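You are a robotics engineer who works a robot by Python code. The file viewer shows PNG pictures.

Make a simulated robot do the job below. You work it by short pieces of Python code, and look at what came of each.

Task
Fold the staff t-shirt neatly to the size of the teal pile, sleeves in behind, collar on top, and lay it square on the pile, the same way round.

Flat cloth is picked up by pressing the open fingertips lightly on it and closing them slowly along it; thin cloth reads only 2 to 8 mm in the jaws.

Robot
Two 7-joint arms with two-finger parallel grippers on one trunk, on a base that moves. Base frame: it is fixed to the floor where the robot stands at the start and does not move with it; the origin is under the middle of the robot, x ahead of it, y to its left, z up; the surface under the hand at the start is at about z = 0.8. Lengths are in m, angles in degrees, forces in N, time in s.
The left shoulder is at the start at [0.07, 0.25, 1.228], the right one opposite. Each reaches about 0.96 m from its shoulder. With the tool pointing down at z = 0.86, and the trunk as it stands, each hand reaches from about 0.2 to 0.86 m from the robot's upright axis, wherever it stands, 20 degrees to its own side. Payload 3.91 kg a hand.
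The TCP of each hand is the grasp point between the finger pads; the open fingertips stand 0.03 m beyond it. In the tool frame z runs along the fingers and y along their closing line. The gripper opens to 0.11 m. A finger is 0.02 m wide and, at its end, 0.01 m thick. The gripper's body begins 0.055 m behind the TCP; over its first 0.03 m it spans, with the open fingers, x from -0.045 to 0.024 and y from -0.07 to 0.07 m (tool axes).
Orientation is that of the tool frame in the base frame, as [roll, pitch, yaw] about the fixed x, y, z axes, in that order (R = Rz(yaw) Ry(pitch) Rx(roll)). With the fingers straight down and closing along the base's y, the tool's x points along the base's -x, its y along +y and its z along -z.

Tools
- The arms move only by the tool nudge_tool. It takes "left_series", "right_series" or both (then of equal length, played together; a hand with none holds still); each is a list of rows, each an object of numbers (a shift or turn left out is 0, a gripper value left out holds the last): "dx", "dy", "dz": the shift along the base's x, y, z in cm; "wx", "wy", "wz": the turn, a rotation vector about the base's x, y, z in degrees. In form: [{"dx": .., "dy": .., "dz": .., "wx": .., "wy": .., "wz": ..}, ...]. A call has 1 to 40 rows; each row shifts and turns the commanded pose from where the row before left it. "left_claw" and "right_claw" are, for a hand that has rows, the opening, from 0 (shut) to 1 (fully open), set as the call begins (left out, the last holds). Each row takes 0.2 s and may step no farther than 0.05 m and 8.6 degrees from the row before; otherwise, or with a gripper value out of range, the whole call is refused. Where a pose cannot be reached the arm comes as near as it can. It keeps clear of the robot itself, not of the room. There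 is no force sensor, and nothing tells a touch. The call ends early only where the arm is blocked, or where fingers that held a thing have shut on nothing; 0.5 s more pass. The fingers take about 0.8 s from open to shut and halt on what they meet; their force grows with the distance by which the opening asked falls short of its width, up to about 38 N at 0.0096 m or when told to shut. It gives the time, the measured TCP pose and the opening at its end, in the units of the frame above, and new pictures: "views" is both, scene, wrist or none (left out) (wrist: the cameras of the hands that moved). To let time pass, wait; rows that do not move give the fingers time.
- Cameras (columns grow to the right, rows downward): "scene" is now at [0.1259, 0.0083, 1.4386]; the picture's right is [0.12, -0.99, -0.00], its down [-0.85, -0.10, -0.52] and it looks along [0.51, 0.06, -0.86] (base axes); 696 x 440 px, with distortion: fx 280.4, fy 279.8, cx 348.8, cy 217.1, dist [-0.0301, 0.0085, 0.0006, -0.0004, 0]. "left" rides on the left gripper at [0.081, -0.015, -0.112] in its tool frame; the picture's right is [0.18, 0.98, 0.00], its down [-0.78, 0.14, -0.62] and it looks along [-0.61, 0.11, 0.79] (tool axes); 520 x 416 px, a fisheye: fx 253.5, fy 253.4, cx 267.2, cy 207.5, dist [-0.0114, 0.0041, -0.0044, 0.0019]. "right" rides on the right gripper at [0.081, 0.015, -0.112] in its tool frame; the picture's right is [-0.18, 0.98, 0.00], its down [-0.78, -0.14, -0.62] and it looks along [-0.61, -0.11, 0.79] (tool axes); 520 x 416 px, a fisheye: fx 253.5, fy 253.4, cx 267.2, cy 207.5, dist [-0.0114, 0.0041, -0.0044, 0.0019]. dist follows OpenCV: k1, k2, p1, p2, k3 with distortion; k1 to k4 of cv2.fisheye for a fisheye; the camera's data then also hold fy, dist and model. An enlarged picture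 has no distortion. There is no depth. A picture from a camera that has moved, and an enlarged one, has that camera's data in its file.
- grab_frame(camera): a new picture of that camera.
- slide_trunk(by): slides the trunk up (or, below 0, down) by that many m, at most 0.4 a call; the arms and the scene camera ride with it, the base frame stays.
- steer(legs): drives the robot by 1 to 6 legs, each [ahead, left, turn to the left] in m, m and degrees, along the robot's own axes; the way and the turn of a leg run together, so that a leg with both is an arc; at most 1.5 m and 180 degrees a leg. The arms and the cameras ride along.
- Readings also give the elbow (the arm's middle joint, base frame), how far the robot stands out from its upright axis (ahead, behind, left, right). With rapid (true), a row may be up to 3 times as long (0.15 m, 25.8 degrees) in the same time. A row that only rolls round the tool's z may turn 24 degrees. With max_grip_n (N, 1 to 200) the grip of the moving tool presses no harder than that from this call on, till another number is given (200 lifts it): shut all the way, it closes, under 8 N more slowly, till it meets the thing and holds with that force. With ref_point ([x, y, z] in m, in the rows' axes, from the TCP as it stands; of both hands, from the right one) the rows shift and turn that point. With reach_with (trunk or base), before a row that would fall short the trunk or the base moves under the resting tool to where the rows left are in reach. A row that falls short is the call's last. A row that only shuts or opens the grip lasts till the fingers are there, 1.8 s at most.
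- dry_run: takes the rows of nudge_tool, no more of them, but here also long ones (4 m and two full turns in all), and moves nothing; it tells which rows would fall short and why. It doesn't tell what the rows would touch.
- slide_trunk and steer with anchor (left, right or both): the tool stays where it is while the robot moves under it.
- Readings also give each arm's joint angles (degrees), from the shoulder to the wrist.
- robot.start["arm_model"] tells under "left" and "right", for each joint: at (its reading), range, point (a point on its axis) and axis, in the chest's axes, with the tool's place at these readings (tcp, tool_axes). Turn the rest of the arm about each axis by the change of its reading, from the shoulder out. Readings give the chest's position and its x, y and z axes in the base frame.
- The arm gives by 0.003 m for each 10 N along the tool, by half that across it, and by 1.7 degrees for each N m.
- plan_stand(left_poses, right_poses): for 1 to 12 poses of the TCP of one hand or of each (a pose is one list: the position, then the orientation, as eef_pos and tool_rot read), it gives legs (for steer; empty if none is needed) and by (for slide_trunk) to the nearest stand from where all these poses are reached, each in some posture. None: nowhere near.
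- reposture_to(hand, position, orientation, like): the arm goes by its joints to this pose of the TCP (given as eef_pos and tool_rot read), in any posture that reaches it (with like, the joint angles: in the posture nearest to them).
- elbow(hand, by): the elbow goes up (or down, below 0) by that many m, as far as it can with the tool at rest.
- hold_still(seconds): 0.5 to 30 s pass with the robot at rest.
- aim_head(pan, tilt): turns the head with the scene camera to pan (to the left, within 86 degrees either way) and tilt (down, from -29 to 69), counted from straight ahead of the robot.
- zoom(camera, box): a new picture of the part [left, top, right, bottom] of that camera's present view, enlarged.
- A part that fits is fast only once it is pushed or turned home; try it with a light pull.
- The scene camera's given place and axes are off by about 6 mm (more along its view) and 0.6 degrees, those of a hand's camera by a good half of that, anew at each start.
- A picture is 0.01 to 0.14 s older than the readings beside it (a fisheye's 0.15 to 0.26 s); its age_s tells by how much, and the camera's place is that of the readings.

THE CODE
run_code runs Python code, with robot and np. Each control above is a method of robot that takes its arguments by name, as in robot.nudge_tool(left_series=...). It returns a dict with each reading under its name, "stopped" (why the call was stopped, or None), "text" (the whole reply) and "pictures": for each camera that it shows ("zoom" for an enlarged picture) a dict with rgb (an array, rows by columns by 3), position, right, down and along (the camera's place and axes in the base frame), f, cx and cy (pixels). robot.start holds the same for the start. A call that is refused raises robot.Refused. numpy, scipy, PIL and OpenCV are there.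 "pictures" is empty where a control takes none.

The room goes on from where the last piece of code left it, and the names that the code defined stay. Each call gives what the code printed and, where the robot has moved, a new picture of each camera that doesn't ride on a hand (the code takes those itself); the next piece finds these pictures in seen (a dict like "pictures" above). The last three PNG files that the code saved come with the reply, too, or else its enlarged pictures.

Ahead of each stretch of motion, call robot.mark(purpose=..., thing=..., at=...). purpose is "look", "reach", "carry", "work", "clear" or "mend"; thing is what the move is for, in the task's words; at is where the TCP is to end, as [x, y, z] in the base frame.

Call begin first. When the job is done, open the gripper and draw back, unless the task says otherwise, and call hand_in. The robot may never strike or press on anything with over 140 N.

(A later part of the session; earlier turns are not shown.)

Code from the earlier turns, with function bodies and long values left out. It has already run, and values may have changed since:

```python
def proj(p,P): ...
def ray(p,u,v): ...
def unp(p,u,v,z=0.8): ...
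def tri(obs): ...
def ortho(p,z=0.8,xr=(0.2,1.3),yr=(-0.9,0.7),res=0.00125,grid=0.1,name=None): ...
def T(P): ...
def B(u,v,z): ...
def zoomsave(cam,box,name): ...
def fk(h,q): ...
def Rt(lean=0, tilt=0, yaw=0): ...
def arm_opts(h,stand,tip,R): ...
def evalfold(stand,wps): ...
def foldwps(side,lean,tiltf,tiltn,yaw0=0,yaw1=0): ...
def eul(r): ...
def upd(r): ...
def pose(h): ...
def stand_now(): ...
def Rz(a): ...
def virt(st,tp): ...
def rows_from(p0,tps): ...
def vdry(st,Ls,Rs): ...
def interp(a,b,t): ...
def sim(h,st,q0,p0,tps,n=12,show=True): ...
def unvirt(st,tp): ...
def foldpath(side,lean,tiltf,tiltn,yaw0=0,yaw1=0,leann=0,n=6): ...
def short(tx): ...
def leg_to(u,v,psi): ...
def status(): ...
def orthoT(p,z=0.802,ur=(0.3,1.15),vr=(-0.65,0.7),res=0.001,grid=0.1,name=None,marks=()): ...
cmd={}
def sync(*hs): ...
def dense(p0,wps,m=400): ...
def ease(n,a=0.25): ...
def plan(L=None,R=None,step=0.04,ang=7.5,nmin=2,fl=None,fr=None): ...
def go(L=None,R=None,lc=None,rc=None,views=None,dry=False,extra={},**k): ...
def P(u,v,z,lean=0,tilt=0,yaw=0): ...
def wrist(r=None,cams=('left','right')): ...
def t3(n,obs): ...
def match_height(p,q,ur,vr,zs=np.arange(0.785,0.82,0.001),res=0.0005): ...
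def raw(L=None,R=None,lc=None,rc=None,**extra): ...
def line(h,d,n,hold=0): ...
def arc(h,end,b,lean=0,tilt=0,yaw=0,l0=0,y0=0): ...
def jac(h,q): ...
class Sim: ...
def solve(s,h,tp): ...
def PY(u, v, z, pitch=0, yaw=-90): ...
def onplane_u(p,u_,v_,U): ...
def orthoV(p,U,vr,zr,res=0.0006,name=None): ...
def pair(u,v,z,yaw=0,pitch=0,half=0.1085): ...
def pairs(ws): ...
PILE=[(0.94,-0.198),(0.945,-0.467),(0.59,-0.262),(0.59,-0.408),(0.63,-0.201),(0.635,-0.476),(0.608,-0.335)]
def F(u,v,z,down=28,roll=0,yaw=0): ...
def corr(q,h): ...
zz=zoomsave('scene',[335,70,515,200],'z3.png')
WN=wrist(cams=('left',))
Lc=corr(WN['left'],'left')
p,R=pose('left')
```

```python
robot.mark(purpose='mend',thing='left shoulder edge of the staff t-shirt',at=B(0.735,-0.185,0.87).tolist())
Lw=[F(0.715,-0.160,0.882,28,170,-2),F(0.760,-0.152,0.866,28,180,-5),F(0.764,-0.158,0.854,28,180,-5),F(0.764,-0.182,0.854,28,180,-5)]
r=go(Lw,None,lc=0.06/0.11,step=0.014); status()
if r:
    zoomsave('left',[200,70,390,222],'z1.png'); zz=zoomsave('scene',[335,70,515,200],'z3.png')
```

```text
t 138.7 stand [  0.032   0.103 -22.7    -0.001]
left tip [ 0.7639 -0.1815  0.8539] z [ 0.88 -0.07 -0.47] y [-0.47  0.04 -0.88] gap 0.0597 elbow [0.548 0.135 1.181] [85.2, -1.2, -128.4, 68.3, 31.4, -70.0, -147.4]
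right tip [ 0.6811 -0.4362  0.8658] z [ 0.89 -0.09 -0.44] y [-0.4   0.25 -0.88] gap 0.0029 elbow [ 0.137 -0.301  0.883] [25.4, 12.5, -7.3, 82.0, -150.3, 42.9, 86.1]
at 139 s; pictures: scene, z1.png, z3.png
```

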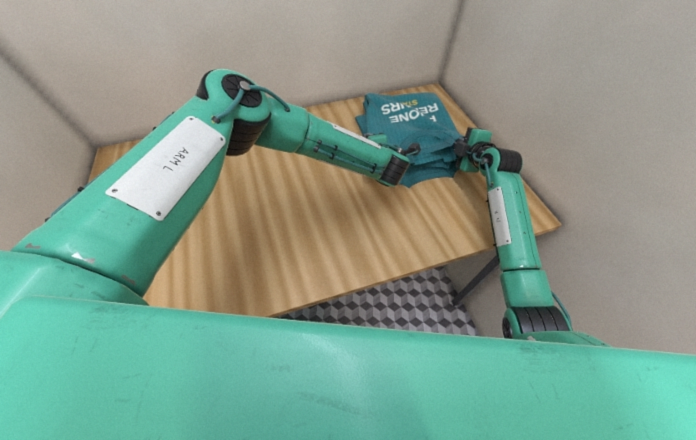

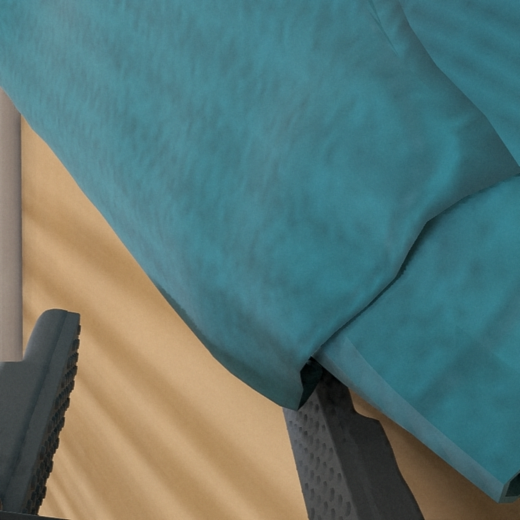

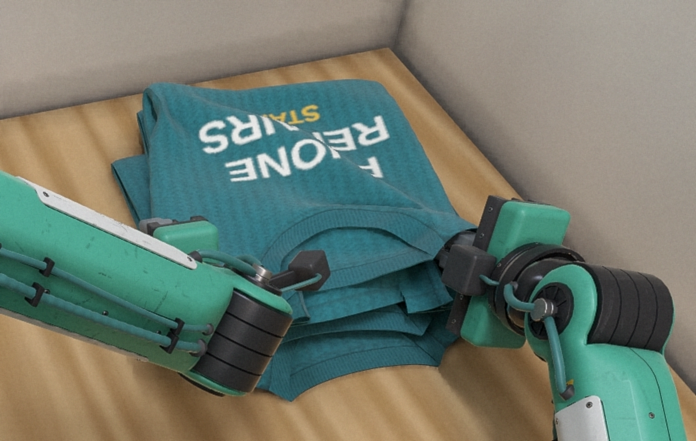

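```python
r=go([F(0.775,-0.186,0.860,28,180,-6),F(0.792,-0.193,0.868,28,180,-7)],None,step=0.01); status()
if r:
    zoomsave('left',[200,70,390,222],'z1.png'); zz=zoomsave('scene',[335,70,515,200],'z3.png')
```

```text
t 140.5 stand [  0.032   0.103 -22.7    -0.001]
left tip [ 0.7916 -0.1926  0.8682] z [ 0.87 -0.1  -0.47] y [-0.47  0.06 -0.88] gap 0.0597 elbow [0.548 0.133 1.186] [85.9, -1.3, -127.8, 64.0, 32.2, -65.0, -151.6]
right tip [ 0.6811 -0.4361  0.866 ] z [ 0.89 -0.09 -0.44] y [-0.4   0.25 -0.88] gap 0.0029 elbow [ 0.137 -0.301  0.883] [25.4, 12.5, -7.3, 82.0, -150.3, 42.9, 86.1]
at 141 s; pictures: scene, z1.png, z3.png
```

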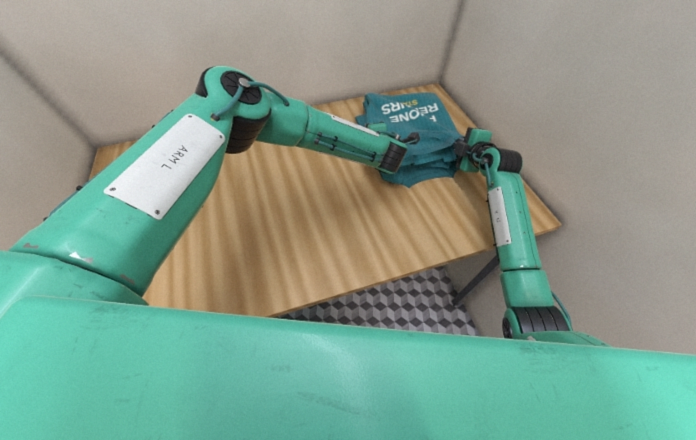

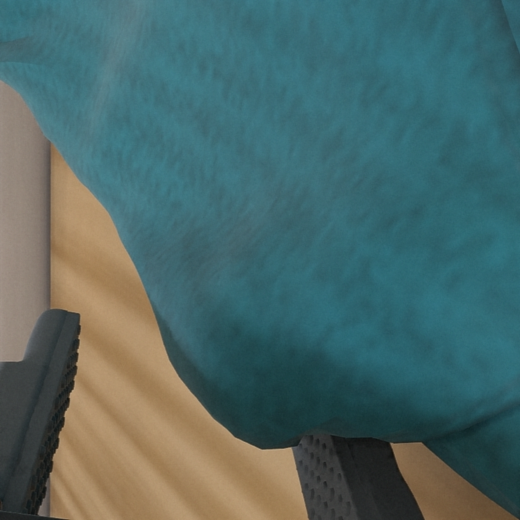

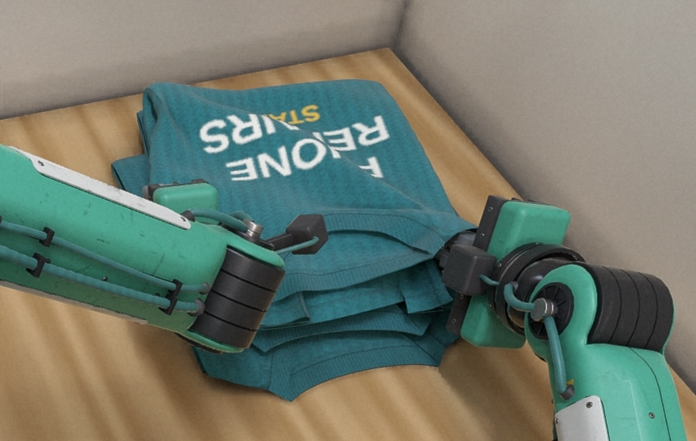

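```python
r=raw(L=[interp(cmd['left'],F(0.781,-0.192,0.856,28,180,-7),t) for t in(0.3,0.6,0.85,1,1)],lc=0,max_grip_n=20); status()
zoomsave('left',[180,70,370,222],'z1.png'); zz=zoomsave('scene',[335,70,515,200],'z3.png')
```

```text
t 142.3 stand [  0.032   0.103 -22.7    -0.002]
left tip [ 0.7803 -0.1927  0.8562] z [ 0.87 -0.11 -0.47] y [-0.47  0.06 -0.88] gap 0.0206 elbow [0.546 0.129 1.182] [85.4, -2.0, -129.3, 64.8, 31.8, -65.6, -149.3]
right tip [ 0.681  -0.4363  0.8659] z [ 0.89 -0.09 -0.44] y [-0.4   0.25 -0.88] gap 0.0029 elbow [ 0.137 -0.301  0.882] [25.4, 12.5, -7.3, 82.0, -150.3, 43.0, 86.1]
at 143 s; pictures: scene, z1.png, z3.png
```

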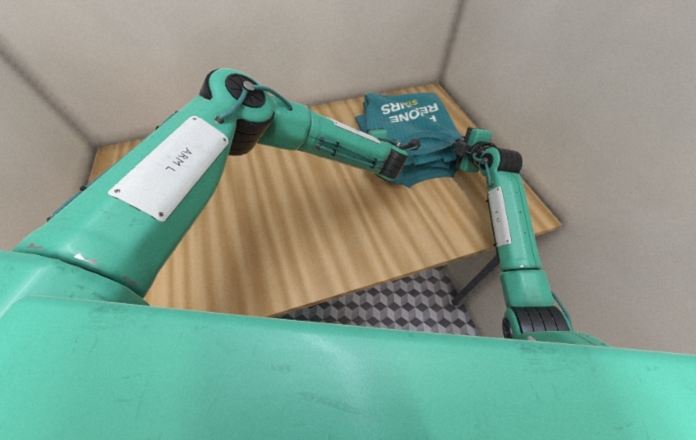

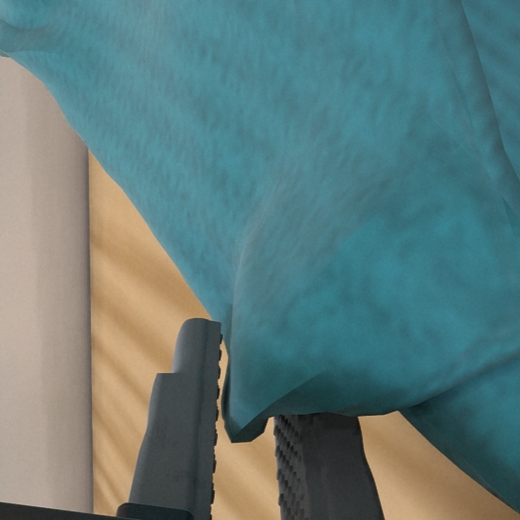

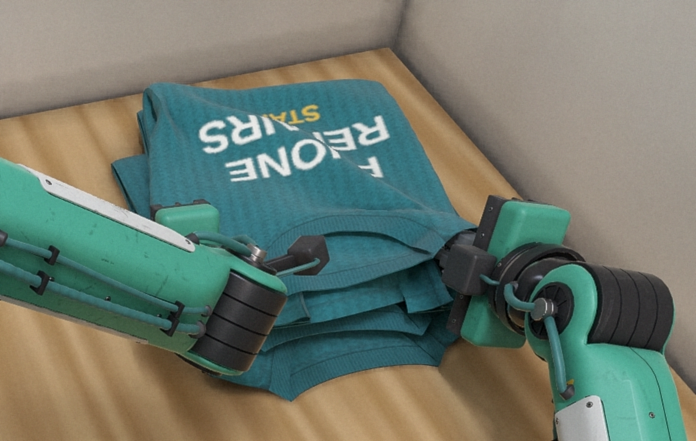

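```python
r=raw(L=line('left',[0,0,0],1),lc=0); status()
zoomsave('left',[180,70,370,222],'z1.png');
```

```text
t 143.3 stand [  0.032   0.103 -22.7    -0.002]
left tip [ 0.7807 -0.1919  0.8554] z [ 0.88 -0.1  -0.47] y [-0.47  0.06 -0.88] gap 0.0054 elbow [0.545 0.129 1.182] [85.3, -2.0, -129.4, 64.6, 31.6, -65.7, -149.3]
right tip [ 0.6811 -0.4362  0.866 ] z [ 0.89 -0.09 -0.44] y [-0.4   0.25 -0.88] gap 0.0029 elbow [ 0.137 -0.301  0.882] [25.4, 12.6, -7.3, 82.0, -150.3, 43.0, 86.1]
at 143 s; pictures: scene, z1.png
```

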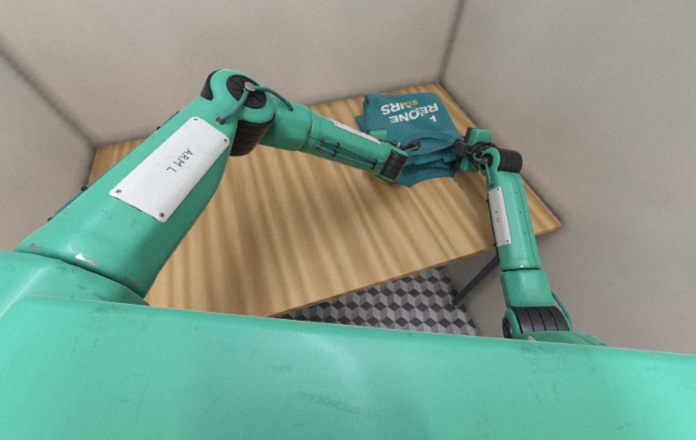

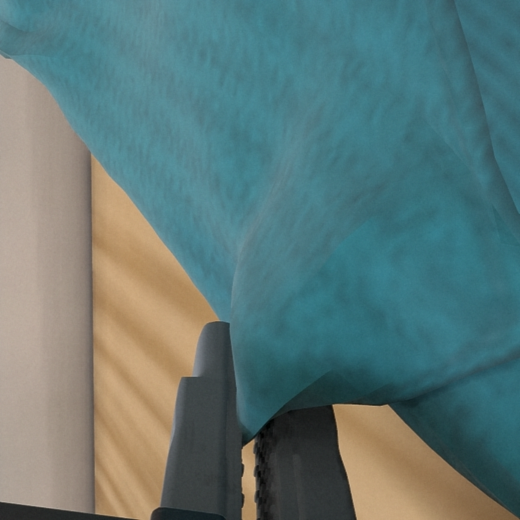

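```python
Lw=[F(0.745,-0.180,0.872,28,170,-7),F(0.728,-0.188,0.877,28,100,-7),F(0.724,-0.203,0.876,28,45,-7),F(0.722,-0.215,0.872,27,-5,-7)]
Rw=[F(0.684,-0.444,0.869,26,190,-6),F(0.684,-0.452,0.866,26,188,-6)]
r=go(Lw,Rw,ang=8.4,step=0.012); status()
if r:
    zoomsave('left',[140,40,400,248],'z1.png'); zz=zoomsave('scene',[335,70,515,200],'z3.png')
    orthoT(zz,z=0.86,ur=(0.55,1.05),vr=(-0.58,-0.12),res=0.0006,grid=0.05,marks=PILE,name='o1.png')
```

```text
t 149.8 stand [  0.032   0.103 -22.7    -0.001]
left tip [ 0.7215 -0.215   0.8719] z [ 0.88 -0.11 -0.46] y [0.46 0.03 0.89] gap 0.0046 elbow [0.497 0.18  1.005] [55.8, 2.6, -78.5, 71.1, -8.5, -81.1, 3.8]
right tip [ 0.6829 -0.4508  0.866 ] z [ 0.89 -0.09 -0.44] y [-0.42  0.19 -0.89] gap 0.0029 elbow [ 0.138 -0.317  0.89 ] [26.8, 14.5, -8.4, 80.0, -147.9, 42.2, 82.3]
at 150 s; pictures: scene, z1.png, z3.png, o1.png
```

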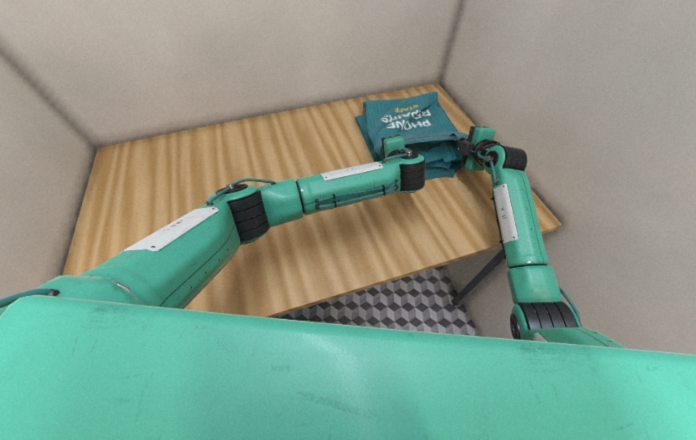

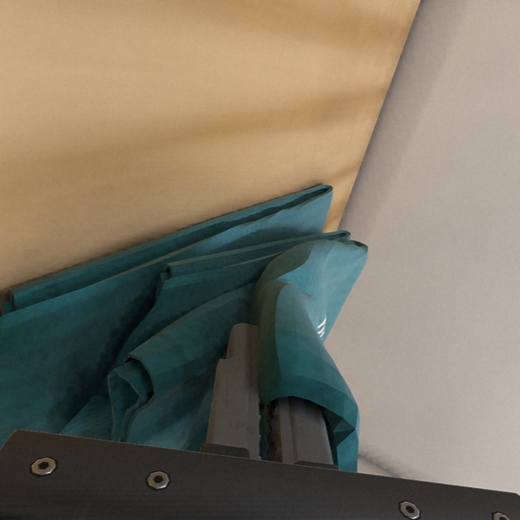

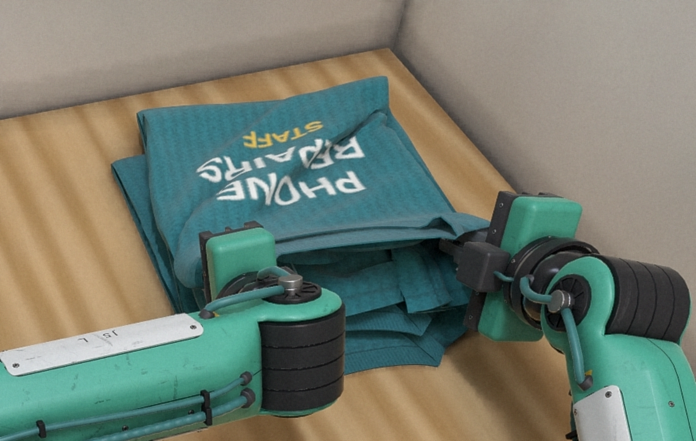

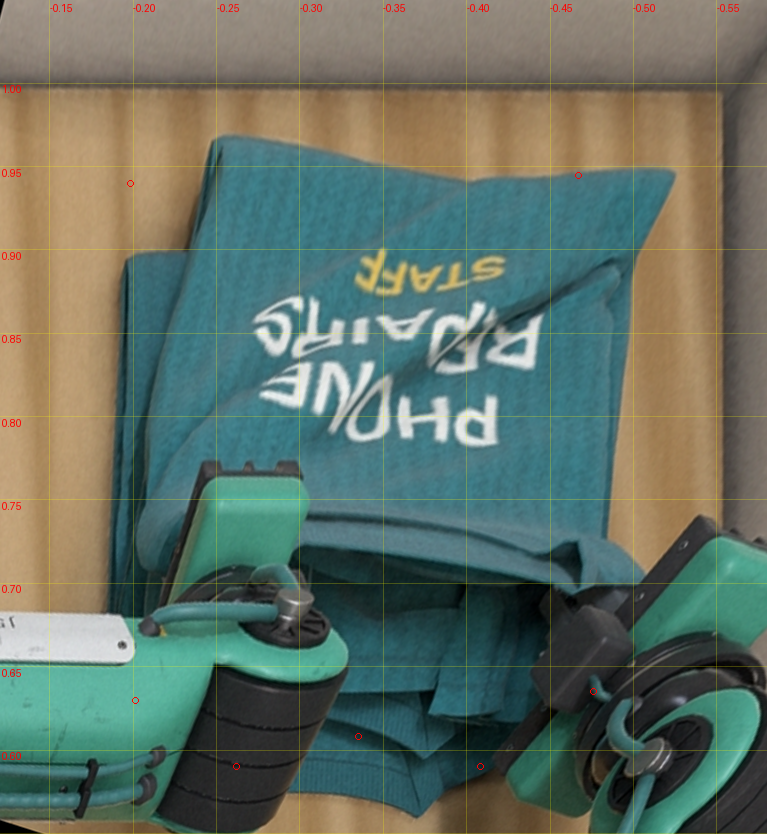

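```python
status()
z=zoomsave('scene',[335,70,515,200],'z1.png')
orthoT(z,z=0.86,ur=(0.5,1.1),vr=(-0.65,-0.05),res=0.0007,grid=0.05,name='o1.png',marks=PILE)
wrist(['left','right'])
import inspect
```

```text
t 149.8 stand [  0.032   0.103 -22.7    -0.001]
left tip [ 0.7215 -0.215   0.8719] z [ 0.88 -0.11 -0.46] y [0.46 0.03 0.89] gap 0.0046 elbow [0.497 0.18  1.005] [55.8, 2.6, -78.5, 71.1, -8.5, -81.1, 3.8]
right tip [ 0.6829 -0.4508  0.866 ] z [ 0.89 -0.09 -0.44] y [-0.42  0.19 -0.89] gap 0.0029 elbow [ 0.138 -0.317  0.89 ] [26.8, 14.5, -8.4, 80.0, -147.9, 42.2, 82.3]
at 150 s; pictures: o1.png, left.png, right.png
```

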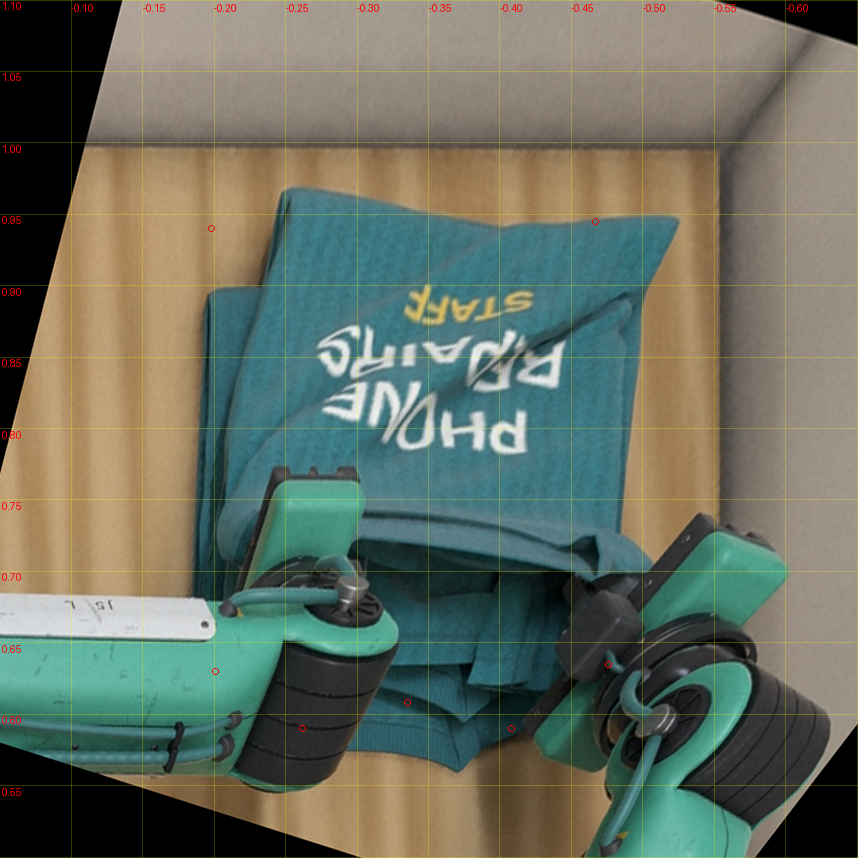

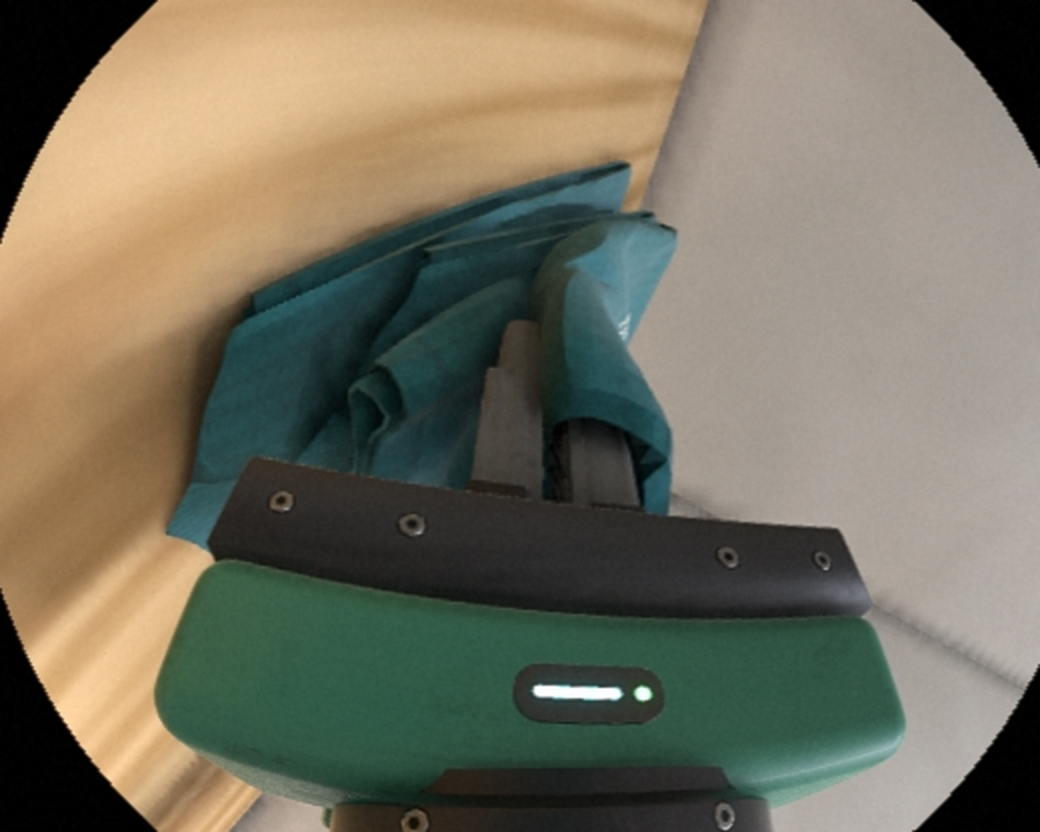

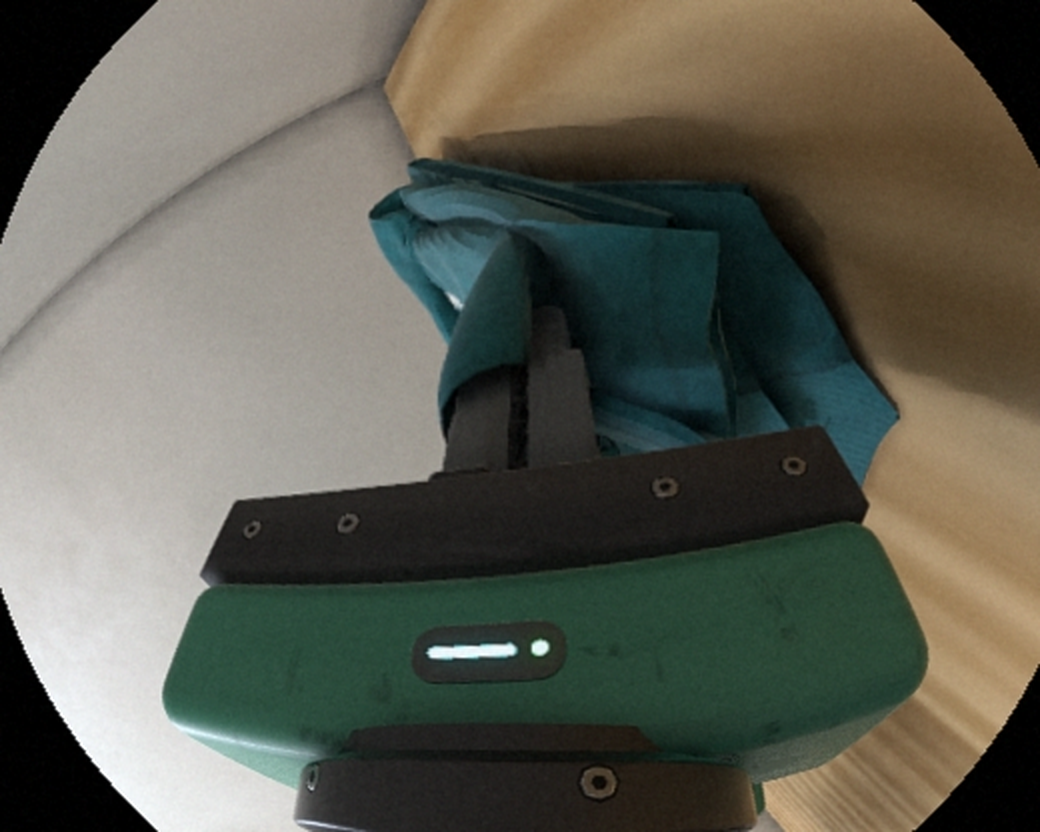

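```python
robot.mark(purpose='mend',thing='staff t-shirt',at=B(0.669,-0.457,0.866).tolist())
r=raw(L=line('left',(0.002,-0.002,0),4),R=line('right',(-0.015,-0.005,0),4))
status()
z=zoomsave('scene',[335,70,515,200],'z1.png')
orthoT(z,z=0.86,ur=(0.5,1.1),vr=(-0.65,-0.05),res=0.0007,grid=0.05,name='o1.png',marks=PILE)
wrist(cams=['right'])
```

```text
t 151.2 stand [  0.032   0.103 -22.7    -0.001]
left tip [ 0.7233 -0.217   0.8722] z [ 0.88 -0.11 -0.46] y [0.46 0.03 0.89] gap 0.0048 elbow [0.497 0.178 1.006] [55.9, 2.3, -78.5, 70.4, -8.5, -80.7, 3.7]
right tip [ 0.6678 -0.4558  0.8661] z [ 0.89 -0.09 -0.44] y [-0.42  0.19 -0.89] gap 0.0029 elbow [ 0.124 -0.32   0.886] [25.1, 15.8, -7.7, 82.2, -146.9, 42.8, 82.1]
at 151 s; pictures: scene, z1.png, o1.png, right.png
```

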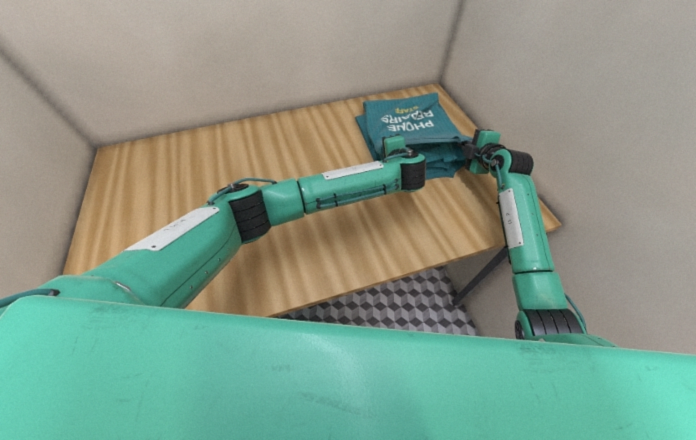

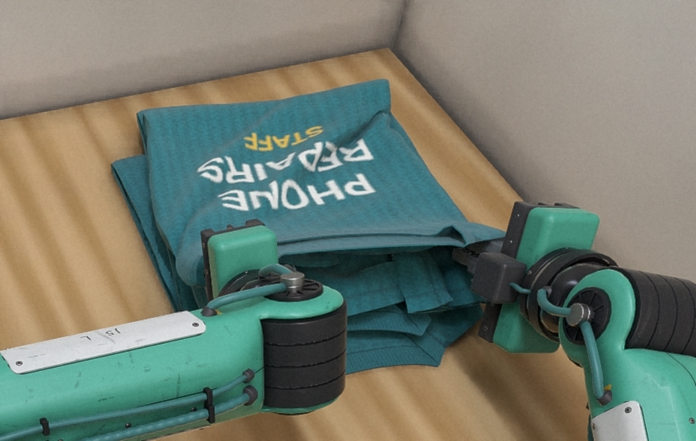

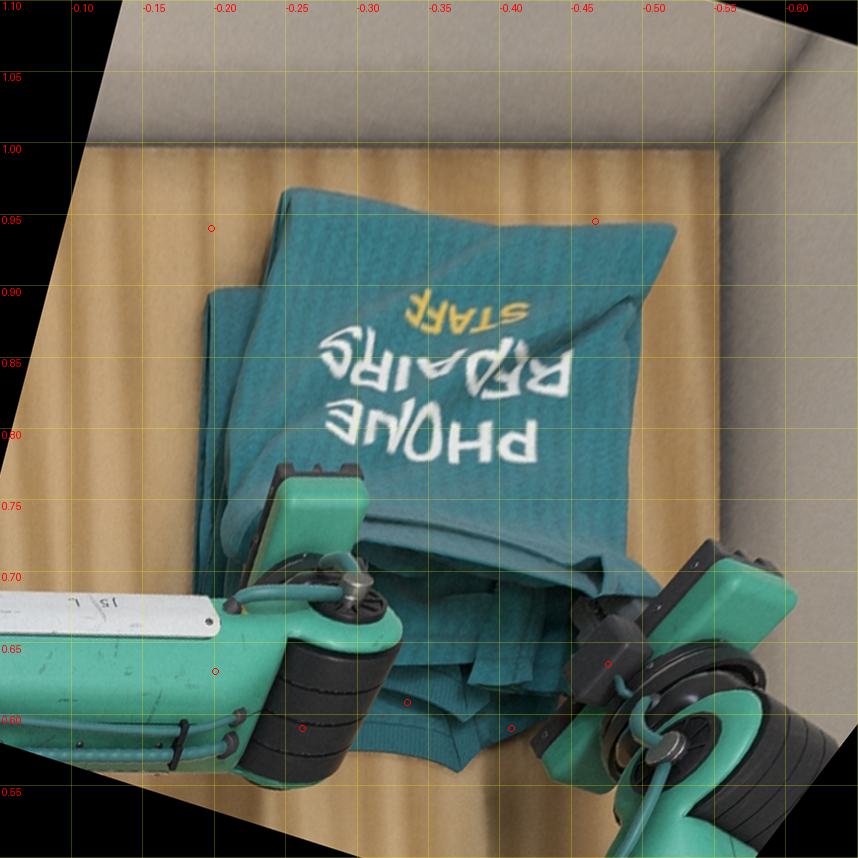

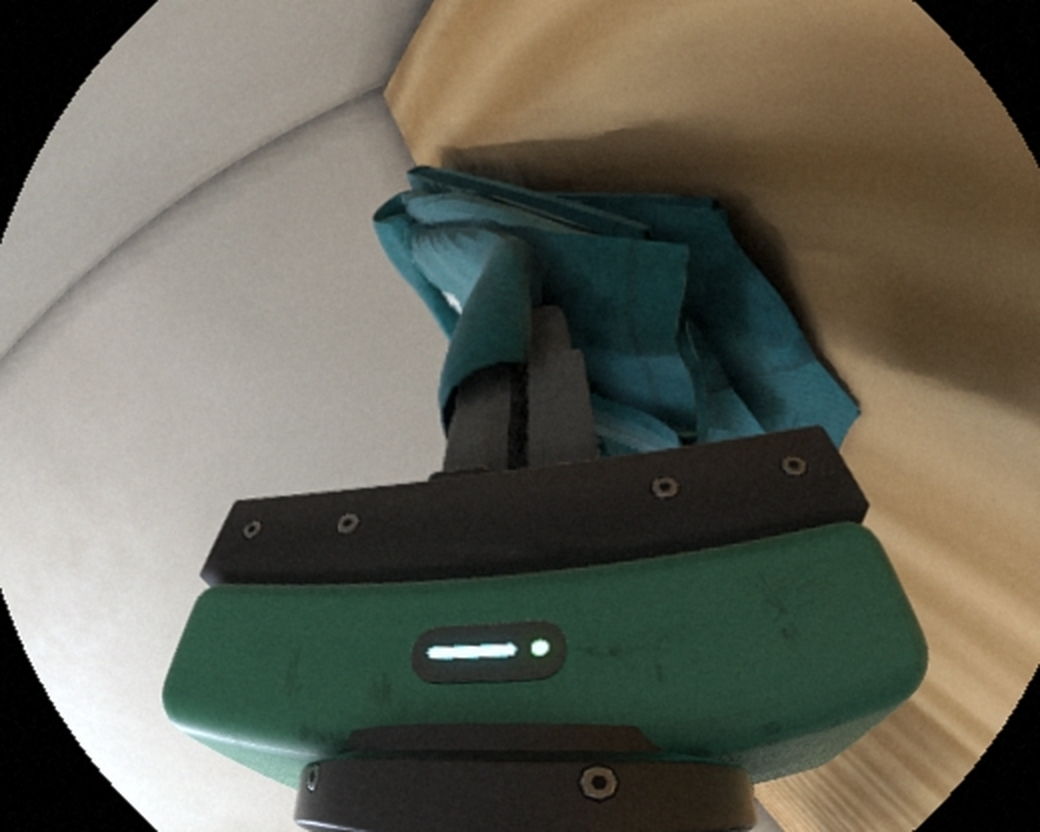

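```python
robot.mark(purpose='mend',thing='staff t-shirt',at=B(0.651,-0.457,0.864).tolist())
r=raw(R=line('right',(-0.018,0.0,-0.001),4))
status()
z=zoomsave('scene',[335,70,515,200],'z1.png')
orthoT(z,z=0.86,ur=(0.5,1.1),vr=(-0.65,-0.05),res=0.0007,grid=0.05,name='o1.png',marks=PILE)
wrist(cams=['right'])
```

```text
t 152.5 stand [  0.032   0.103 -22.7    -0.001]
left tip [ 0.7232 -0.2173  0.8723] z [ 0.88 -0.11 -0.46] y [0.46 0.03 0.89] gap 0.0048 elbow [0.497 0.178 1.006] [55.9, 2.3, -78.5, 70.3, -8.5, -80.7, 3.7]
right tip [ 0.6509 -0.4562  0.8653] z [ 0.89 -0.09 -0.44] y [-0.42  0.19 -0.89] gap 0.0029 elbow [ 0.109 -0.32   0.881] [22.7, 16.7, -6.9, 85.2, -146.4, 43.5, 82.3]
at 153 s; pictures: scene, z1.png, o1.png, right.png
```

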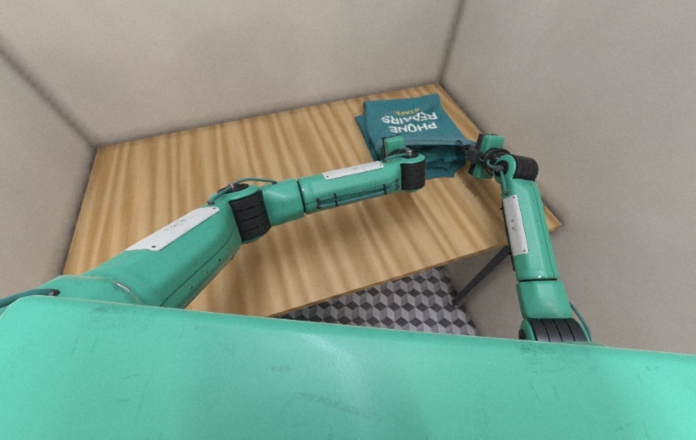

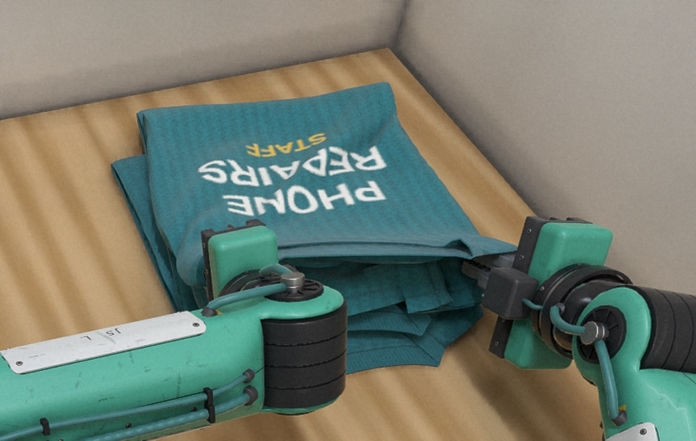

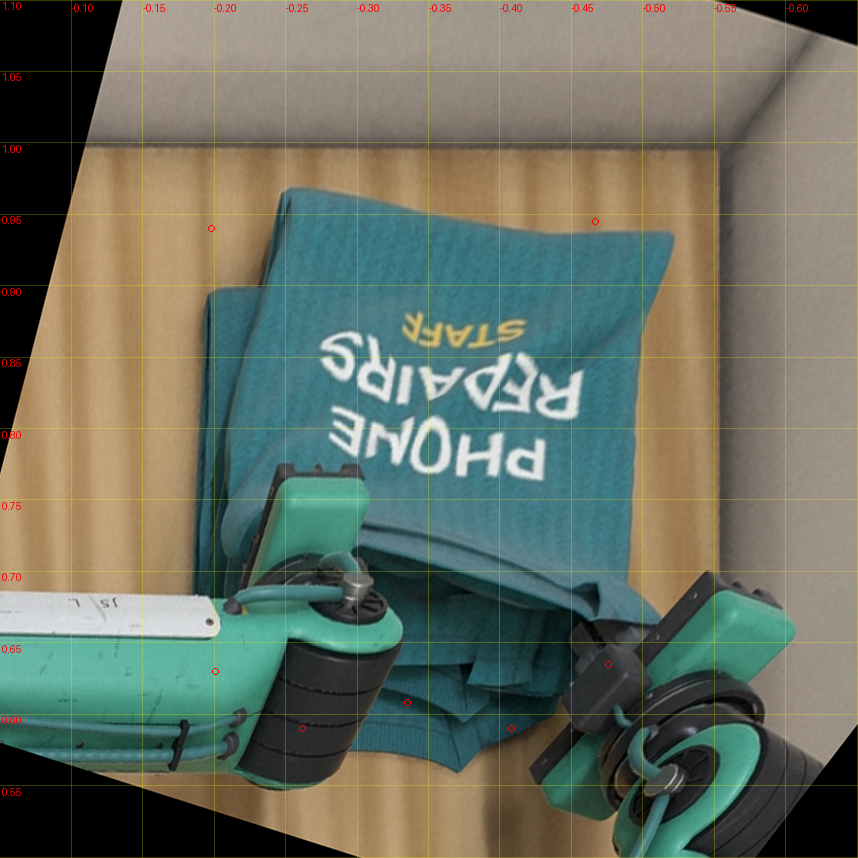

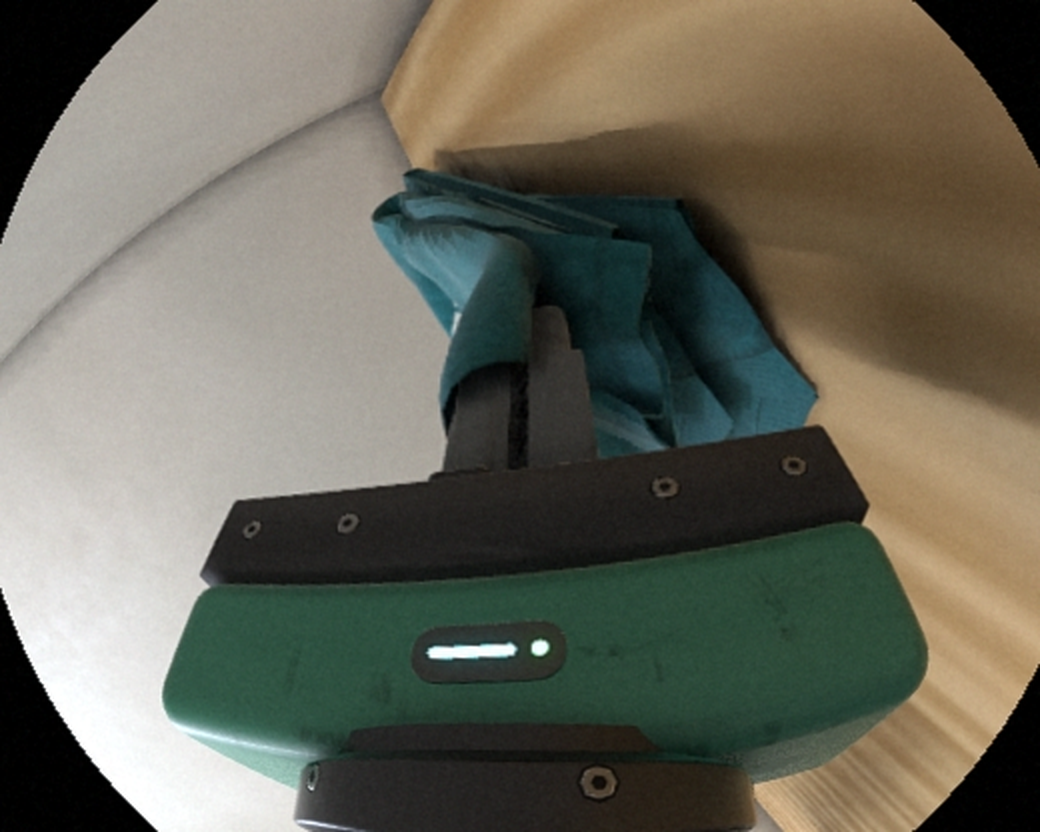

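```python
z=zoomsave('scene',[385,125,485,180],'z1.png')
z2=zoomsave('left',[130,70,390,280],'z2.png')
z3=zoomsave('right',[160,70,420,280],'z3.png')
```

```text
at 153 s; pictures: z1.png, z2.png, z3.png
```

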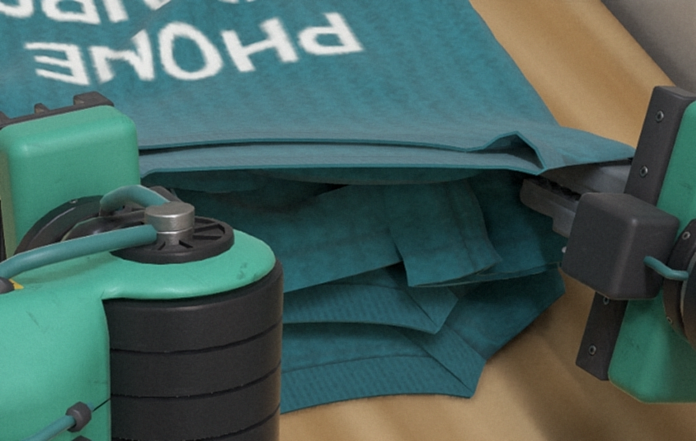

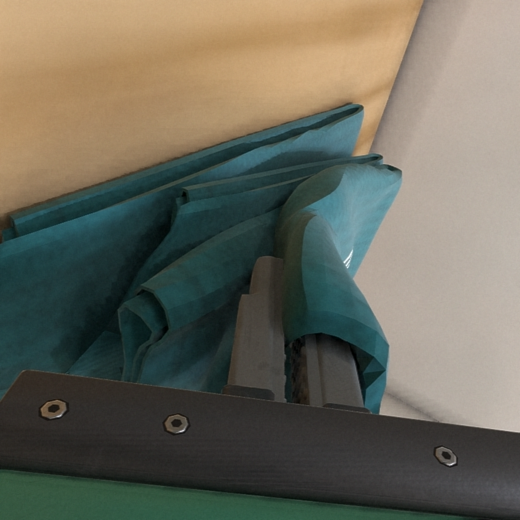

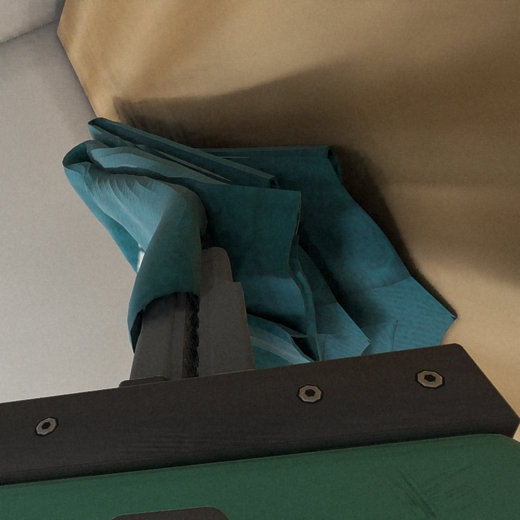

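```python
robot.mark(purpose='mend',thing='staff t-shirt',at=B(0.722,-0.223,0.865).tolist())
r=raw(L=line('left',(-0.002,-0.005,-0.007),3),R=line('right',(0.001,0.008,-0.005),3))
status()
z=zoomsave('scene',[335,70,515,200],'z1.png')
z2=zoomsave('left',[130,70,390,280],'z2.png')
z3=zoomsave('right',[160,70,420,280],'z3.png')
print(cmd['left'][0],cmd['right'][0])
```

```text
t 153.6 stand [  0.032   0.103 -22.7    -0.001]
left tip [ 0.7216 -0.2219  0.8653] z [ 0.88 -0.11 -0.46] y [0.46 0.03 0.89] gap 0.0046 elbow [0.493 0.172 1.004] [55.6, 1.3, -78.7, 68.7, -9.0, -80.1, 4.3]
right tip [ 0.6513 -0.4488  0.8601] z [ 0.89 -0.09 -0.44] y [-0.42  0.19 -0.89] gap 0.0029 elbow [ 0.108 -0.314  0.878] [22.2, 15.9, -7.0, 85.4, -147.5, 43.0, 82.7]
[ 0.722 -0.222  0.865] [ 0.652 -0.449  0.86 ]
at 154 s; pictures: scene, z1.png, z2.png, z3.png
```

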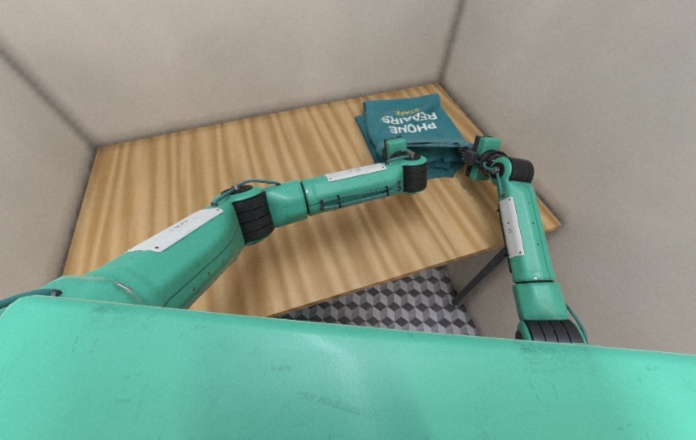

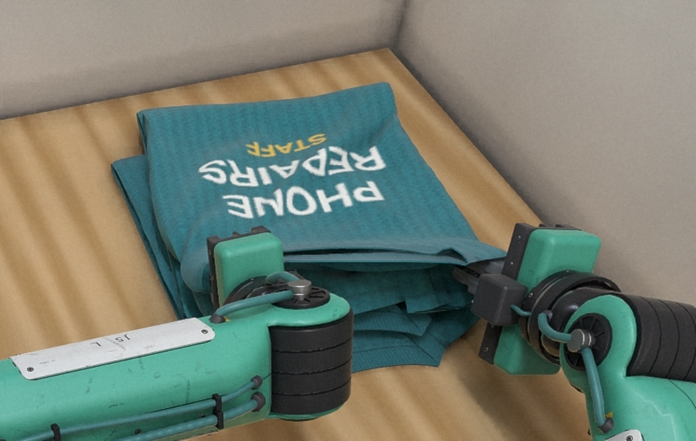

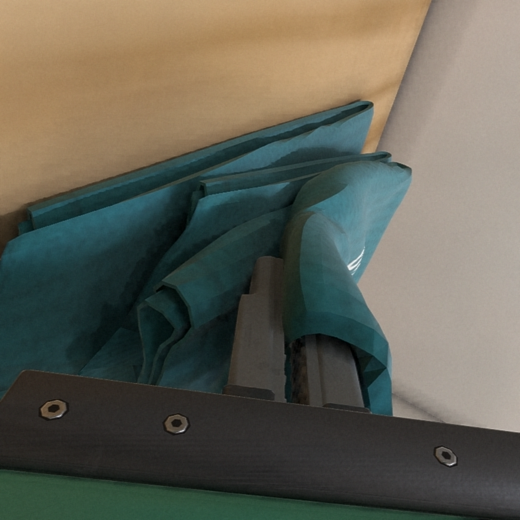

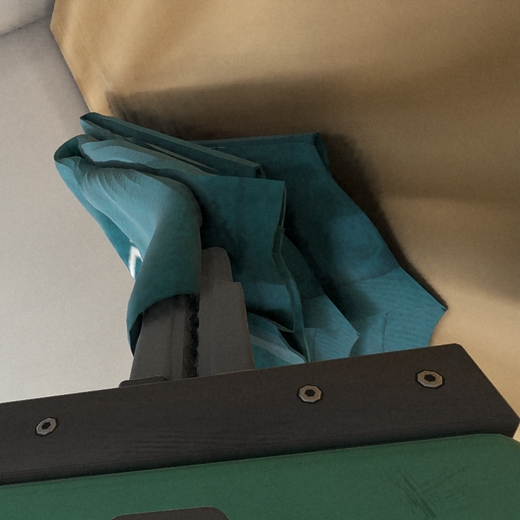

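```python
robot.mark(purpose='clear',thing='staff t-shirt',at=B(0.665,-0.215,0.868).tolist())
def seq(h,ds):
    p,R=cmd[h]; return [(p+np.array(d),R) for d in ds]
dl=[(0,0,-0.001),(0,0,-0.002)]+[(-0.009*i,0.001*i,-0.002+0.0005*i) for i in range(1,7)]
dr=[(0,0,-0.001),(0,0,-0.002)]+[(-0.009*i,0.001*i,-0.002+0.0005*i) for i in range(1,7)]
r=raw(L=seq('left',dl),R=seq('right',dr),lc=0.0135/0.11,rc=0.0135/0.11)
status()
z=zoomsave('scene',[335,70,515,200],'z1.png')
z2=zoomsave('left',[130,70,390,280],'z2.png')
z3=zoomsave('right',[160,70,420,280],'z3.png')
```

```text
t 155.9 stand [  0.032   0.103 -22.7    -0.002]
left tip [ 0.6674 -0.2155  0.8661] z [ 0.88 -0.11 -0.46] y [0.46 0.03 0.89] gap 0.0137 elbow [0.487 0.18  0.99 ] [53.4, 2.1, -80.5, 77.2, -10.3, -87.7, 5.3]
right tip [ 0.5973 -0.443   0.8608] z [ 0.89 -0.09 -0.44] y [-0.42  0.19 -0.89] gap 0.0139 elbow [ 0.056 -0.316  0.865] [14.8, 19.1, -5.1, 95.1, -146.6, 45.0, 84.9]
at 157 s; pictures: scene, z1.png, z2.png, z3.png
```

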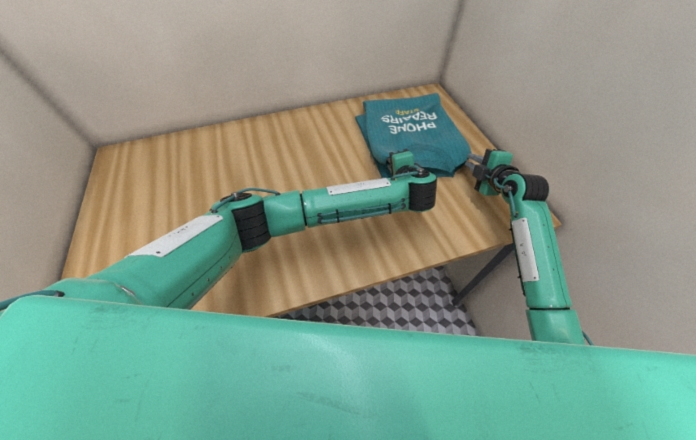

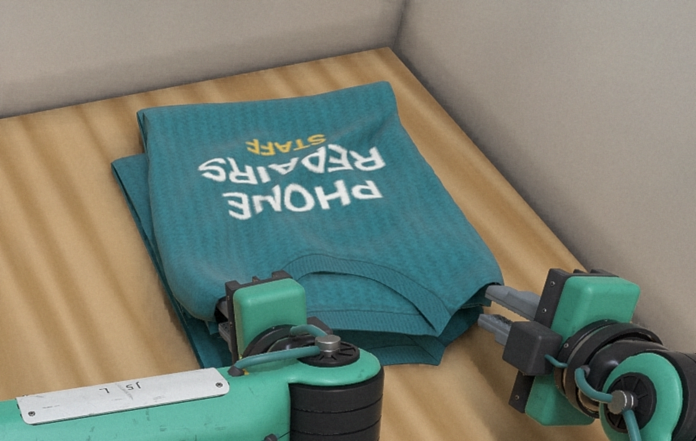

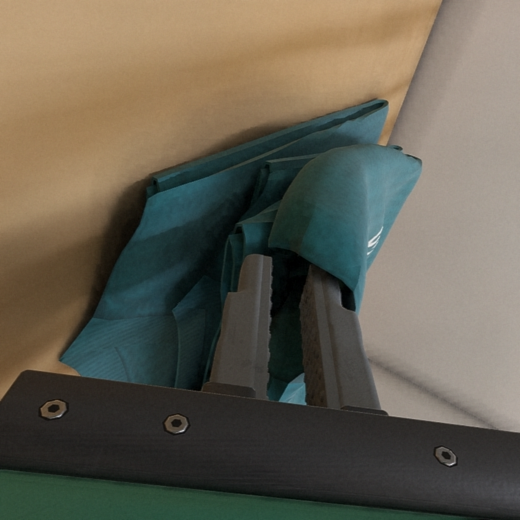

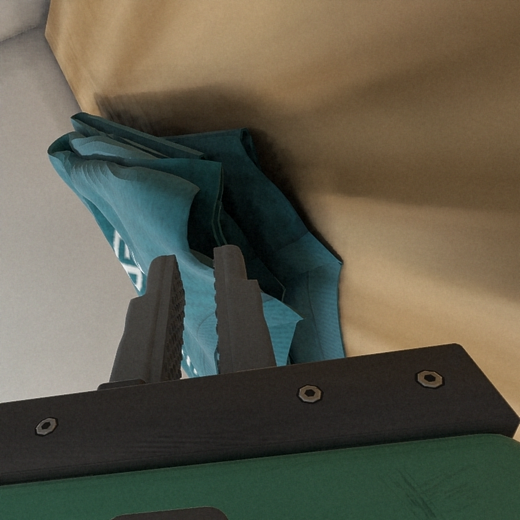

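```python
robot.mark(purpose='clear',thing='staff t-shirt',at=B(0.61,-0.205,0.875).tolist())
dl=[(-0.008,0.001,-0.002),(-0.016,0.002,-0.004),(-0.024,0.003,-0.005),(-0.034,0.004,-0.004),(-0.046,0.006,0.0),(-0.058,0.009,0.008)]
r=raw(L=seq('left',dl))
status()
z=zoomsave('scene',[335,70,515,200],'z1.png')
z2=zoomsave('left',[130,70,390,280],'z2.png')
orthoT(z,z=0.852,ur=(0.5,1.1),vr=(-0.65,-0.05),res=0.0007,grid=0.05,name='o1.png',marks=PILE)
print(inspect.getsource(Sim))
```

```text
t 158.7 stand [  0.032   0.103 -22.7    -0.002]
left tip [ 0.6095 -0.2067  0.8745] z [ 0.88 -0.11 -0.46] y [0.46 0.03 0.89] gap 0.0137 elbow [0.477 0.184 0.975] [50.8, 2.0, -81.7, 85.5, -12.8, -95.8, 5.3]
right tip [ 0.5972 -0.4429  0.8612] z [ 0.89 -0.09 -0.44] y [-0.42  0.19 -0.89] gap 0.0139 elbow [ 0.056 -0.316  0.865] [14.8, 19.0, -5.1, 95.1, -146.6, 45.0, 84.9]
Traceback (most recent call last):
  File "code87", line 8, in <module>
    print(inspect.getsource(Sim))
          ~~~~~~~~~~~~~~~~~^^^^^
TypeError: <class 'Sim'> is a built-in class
at 159 s; pictures: scene, z1.png, z2.png, o1.png
```

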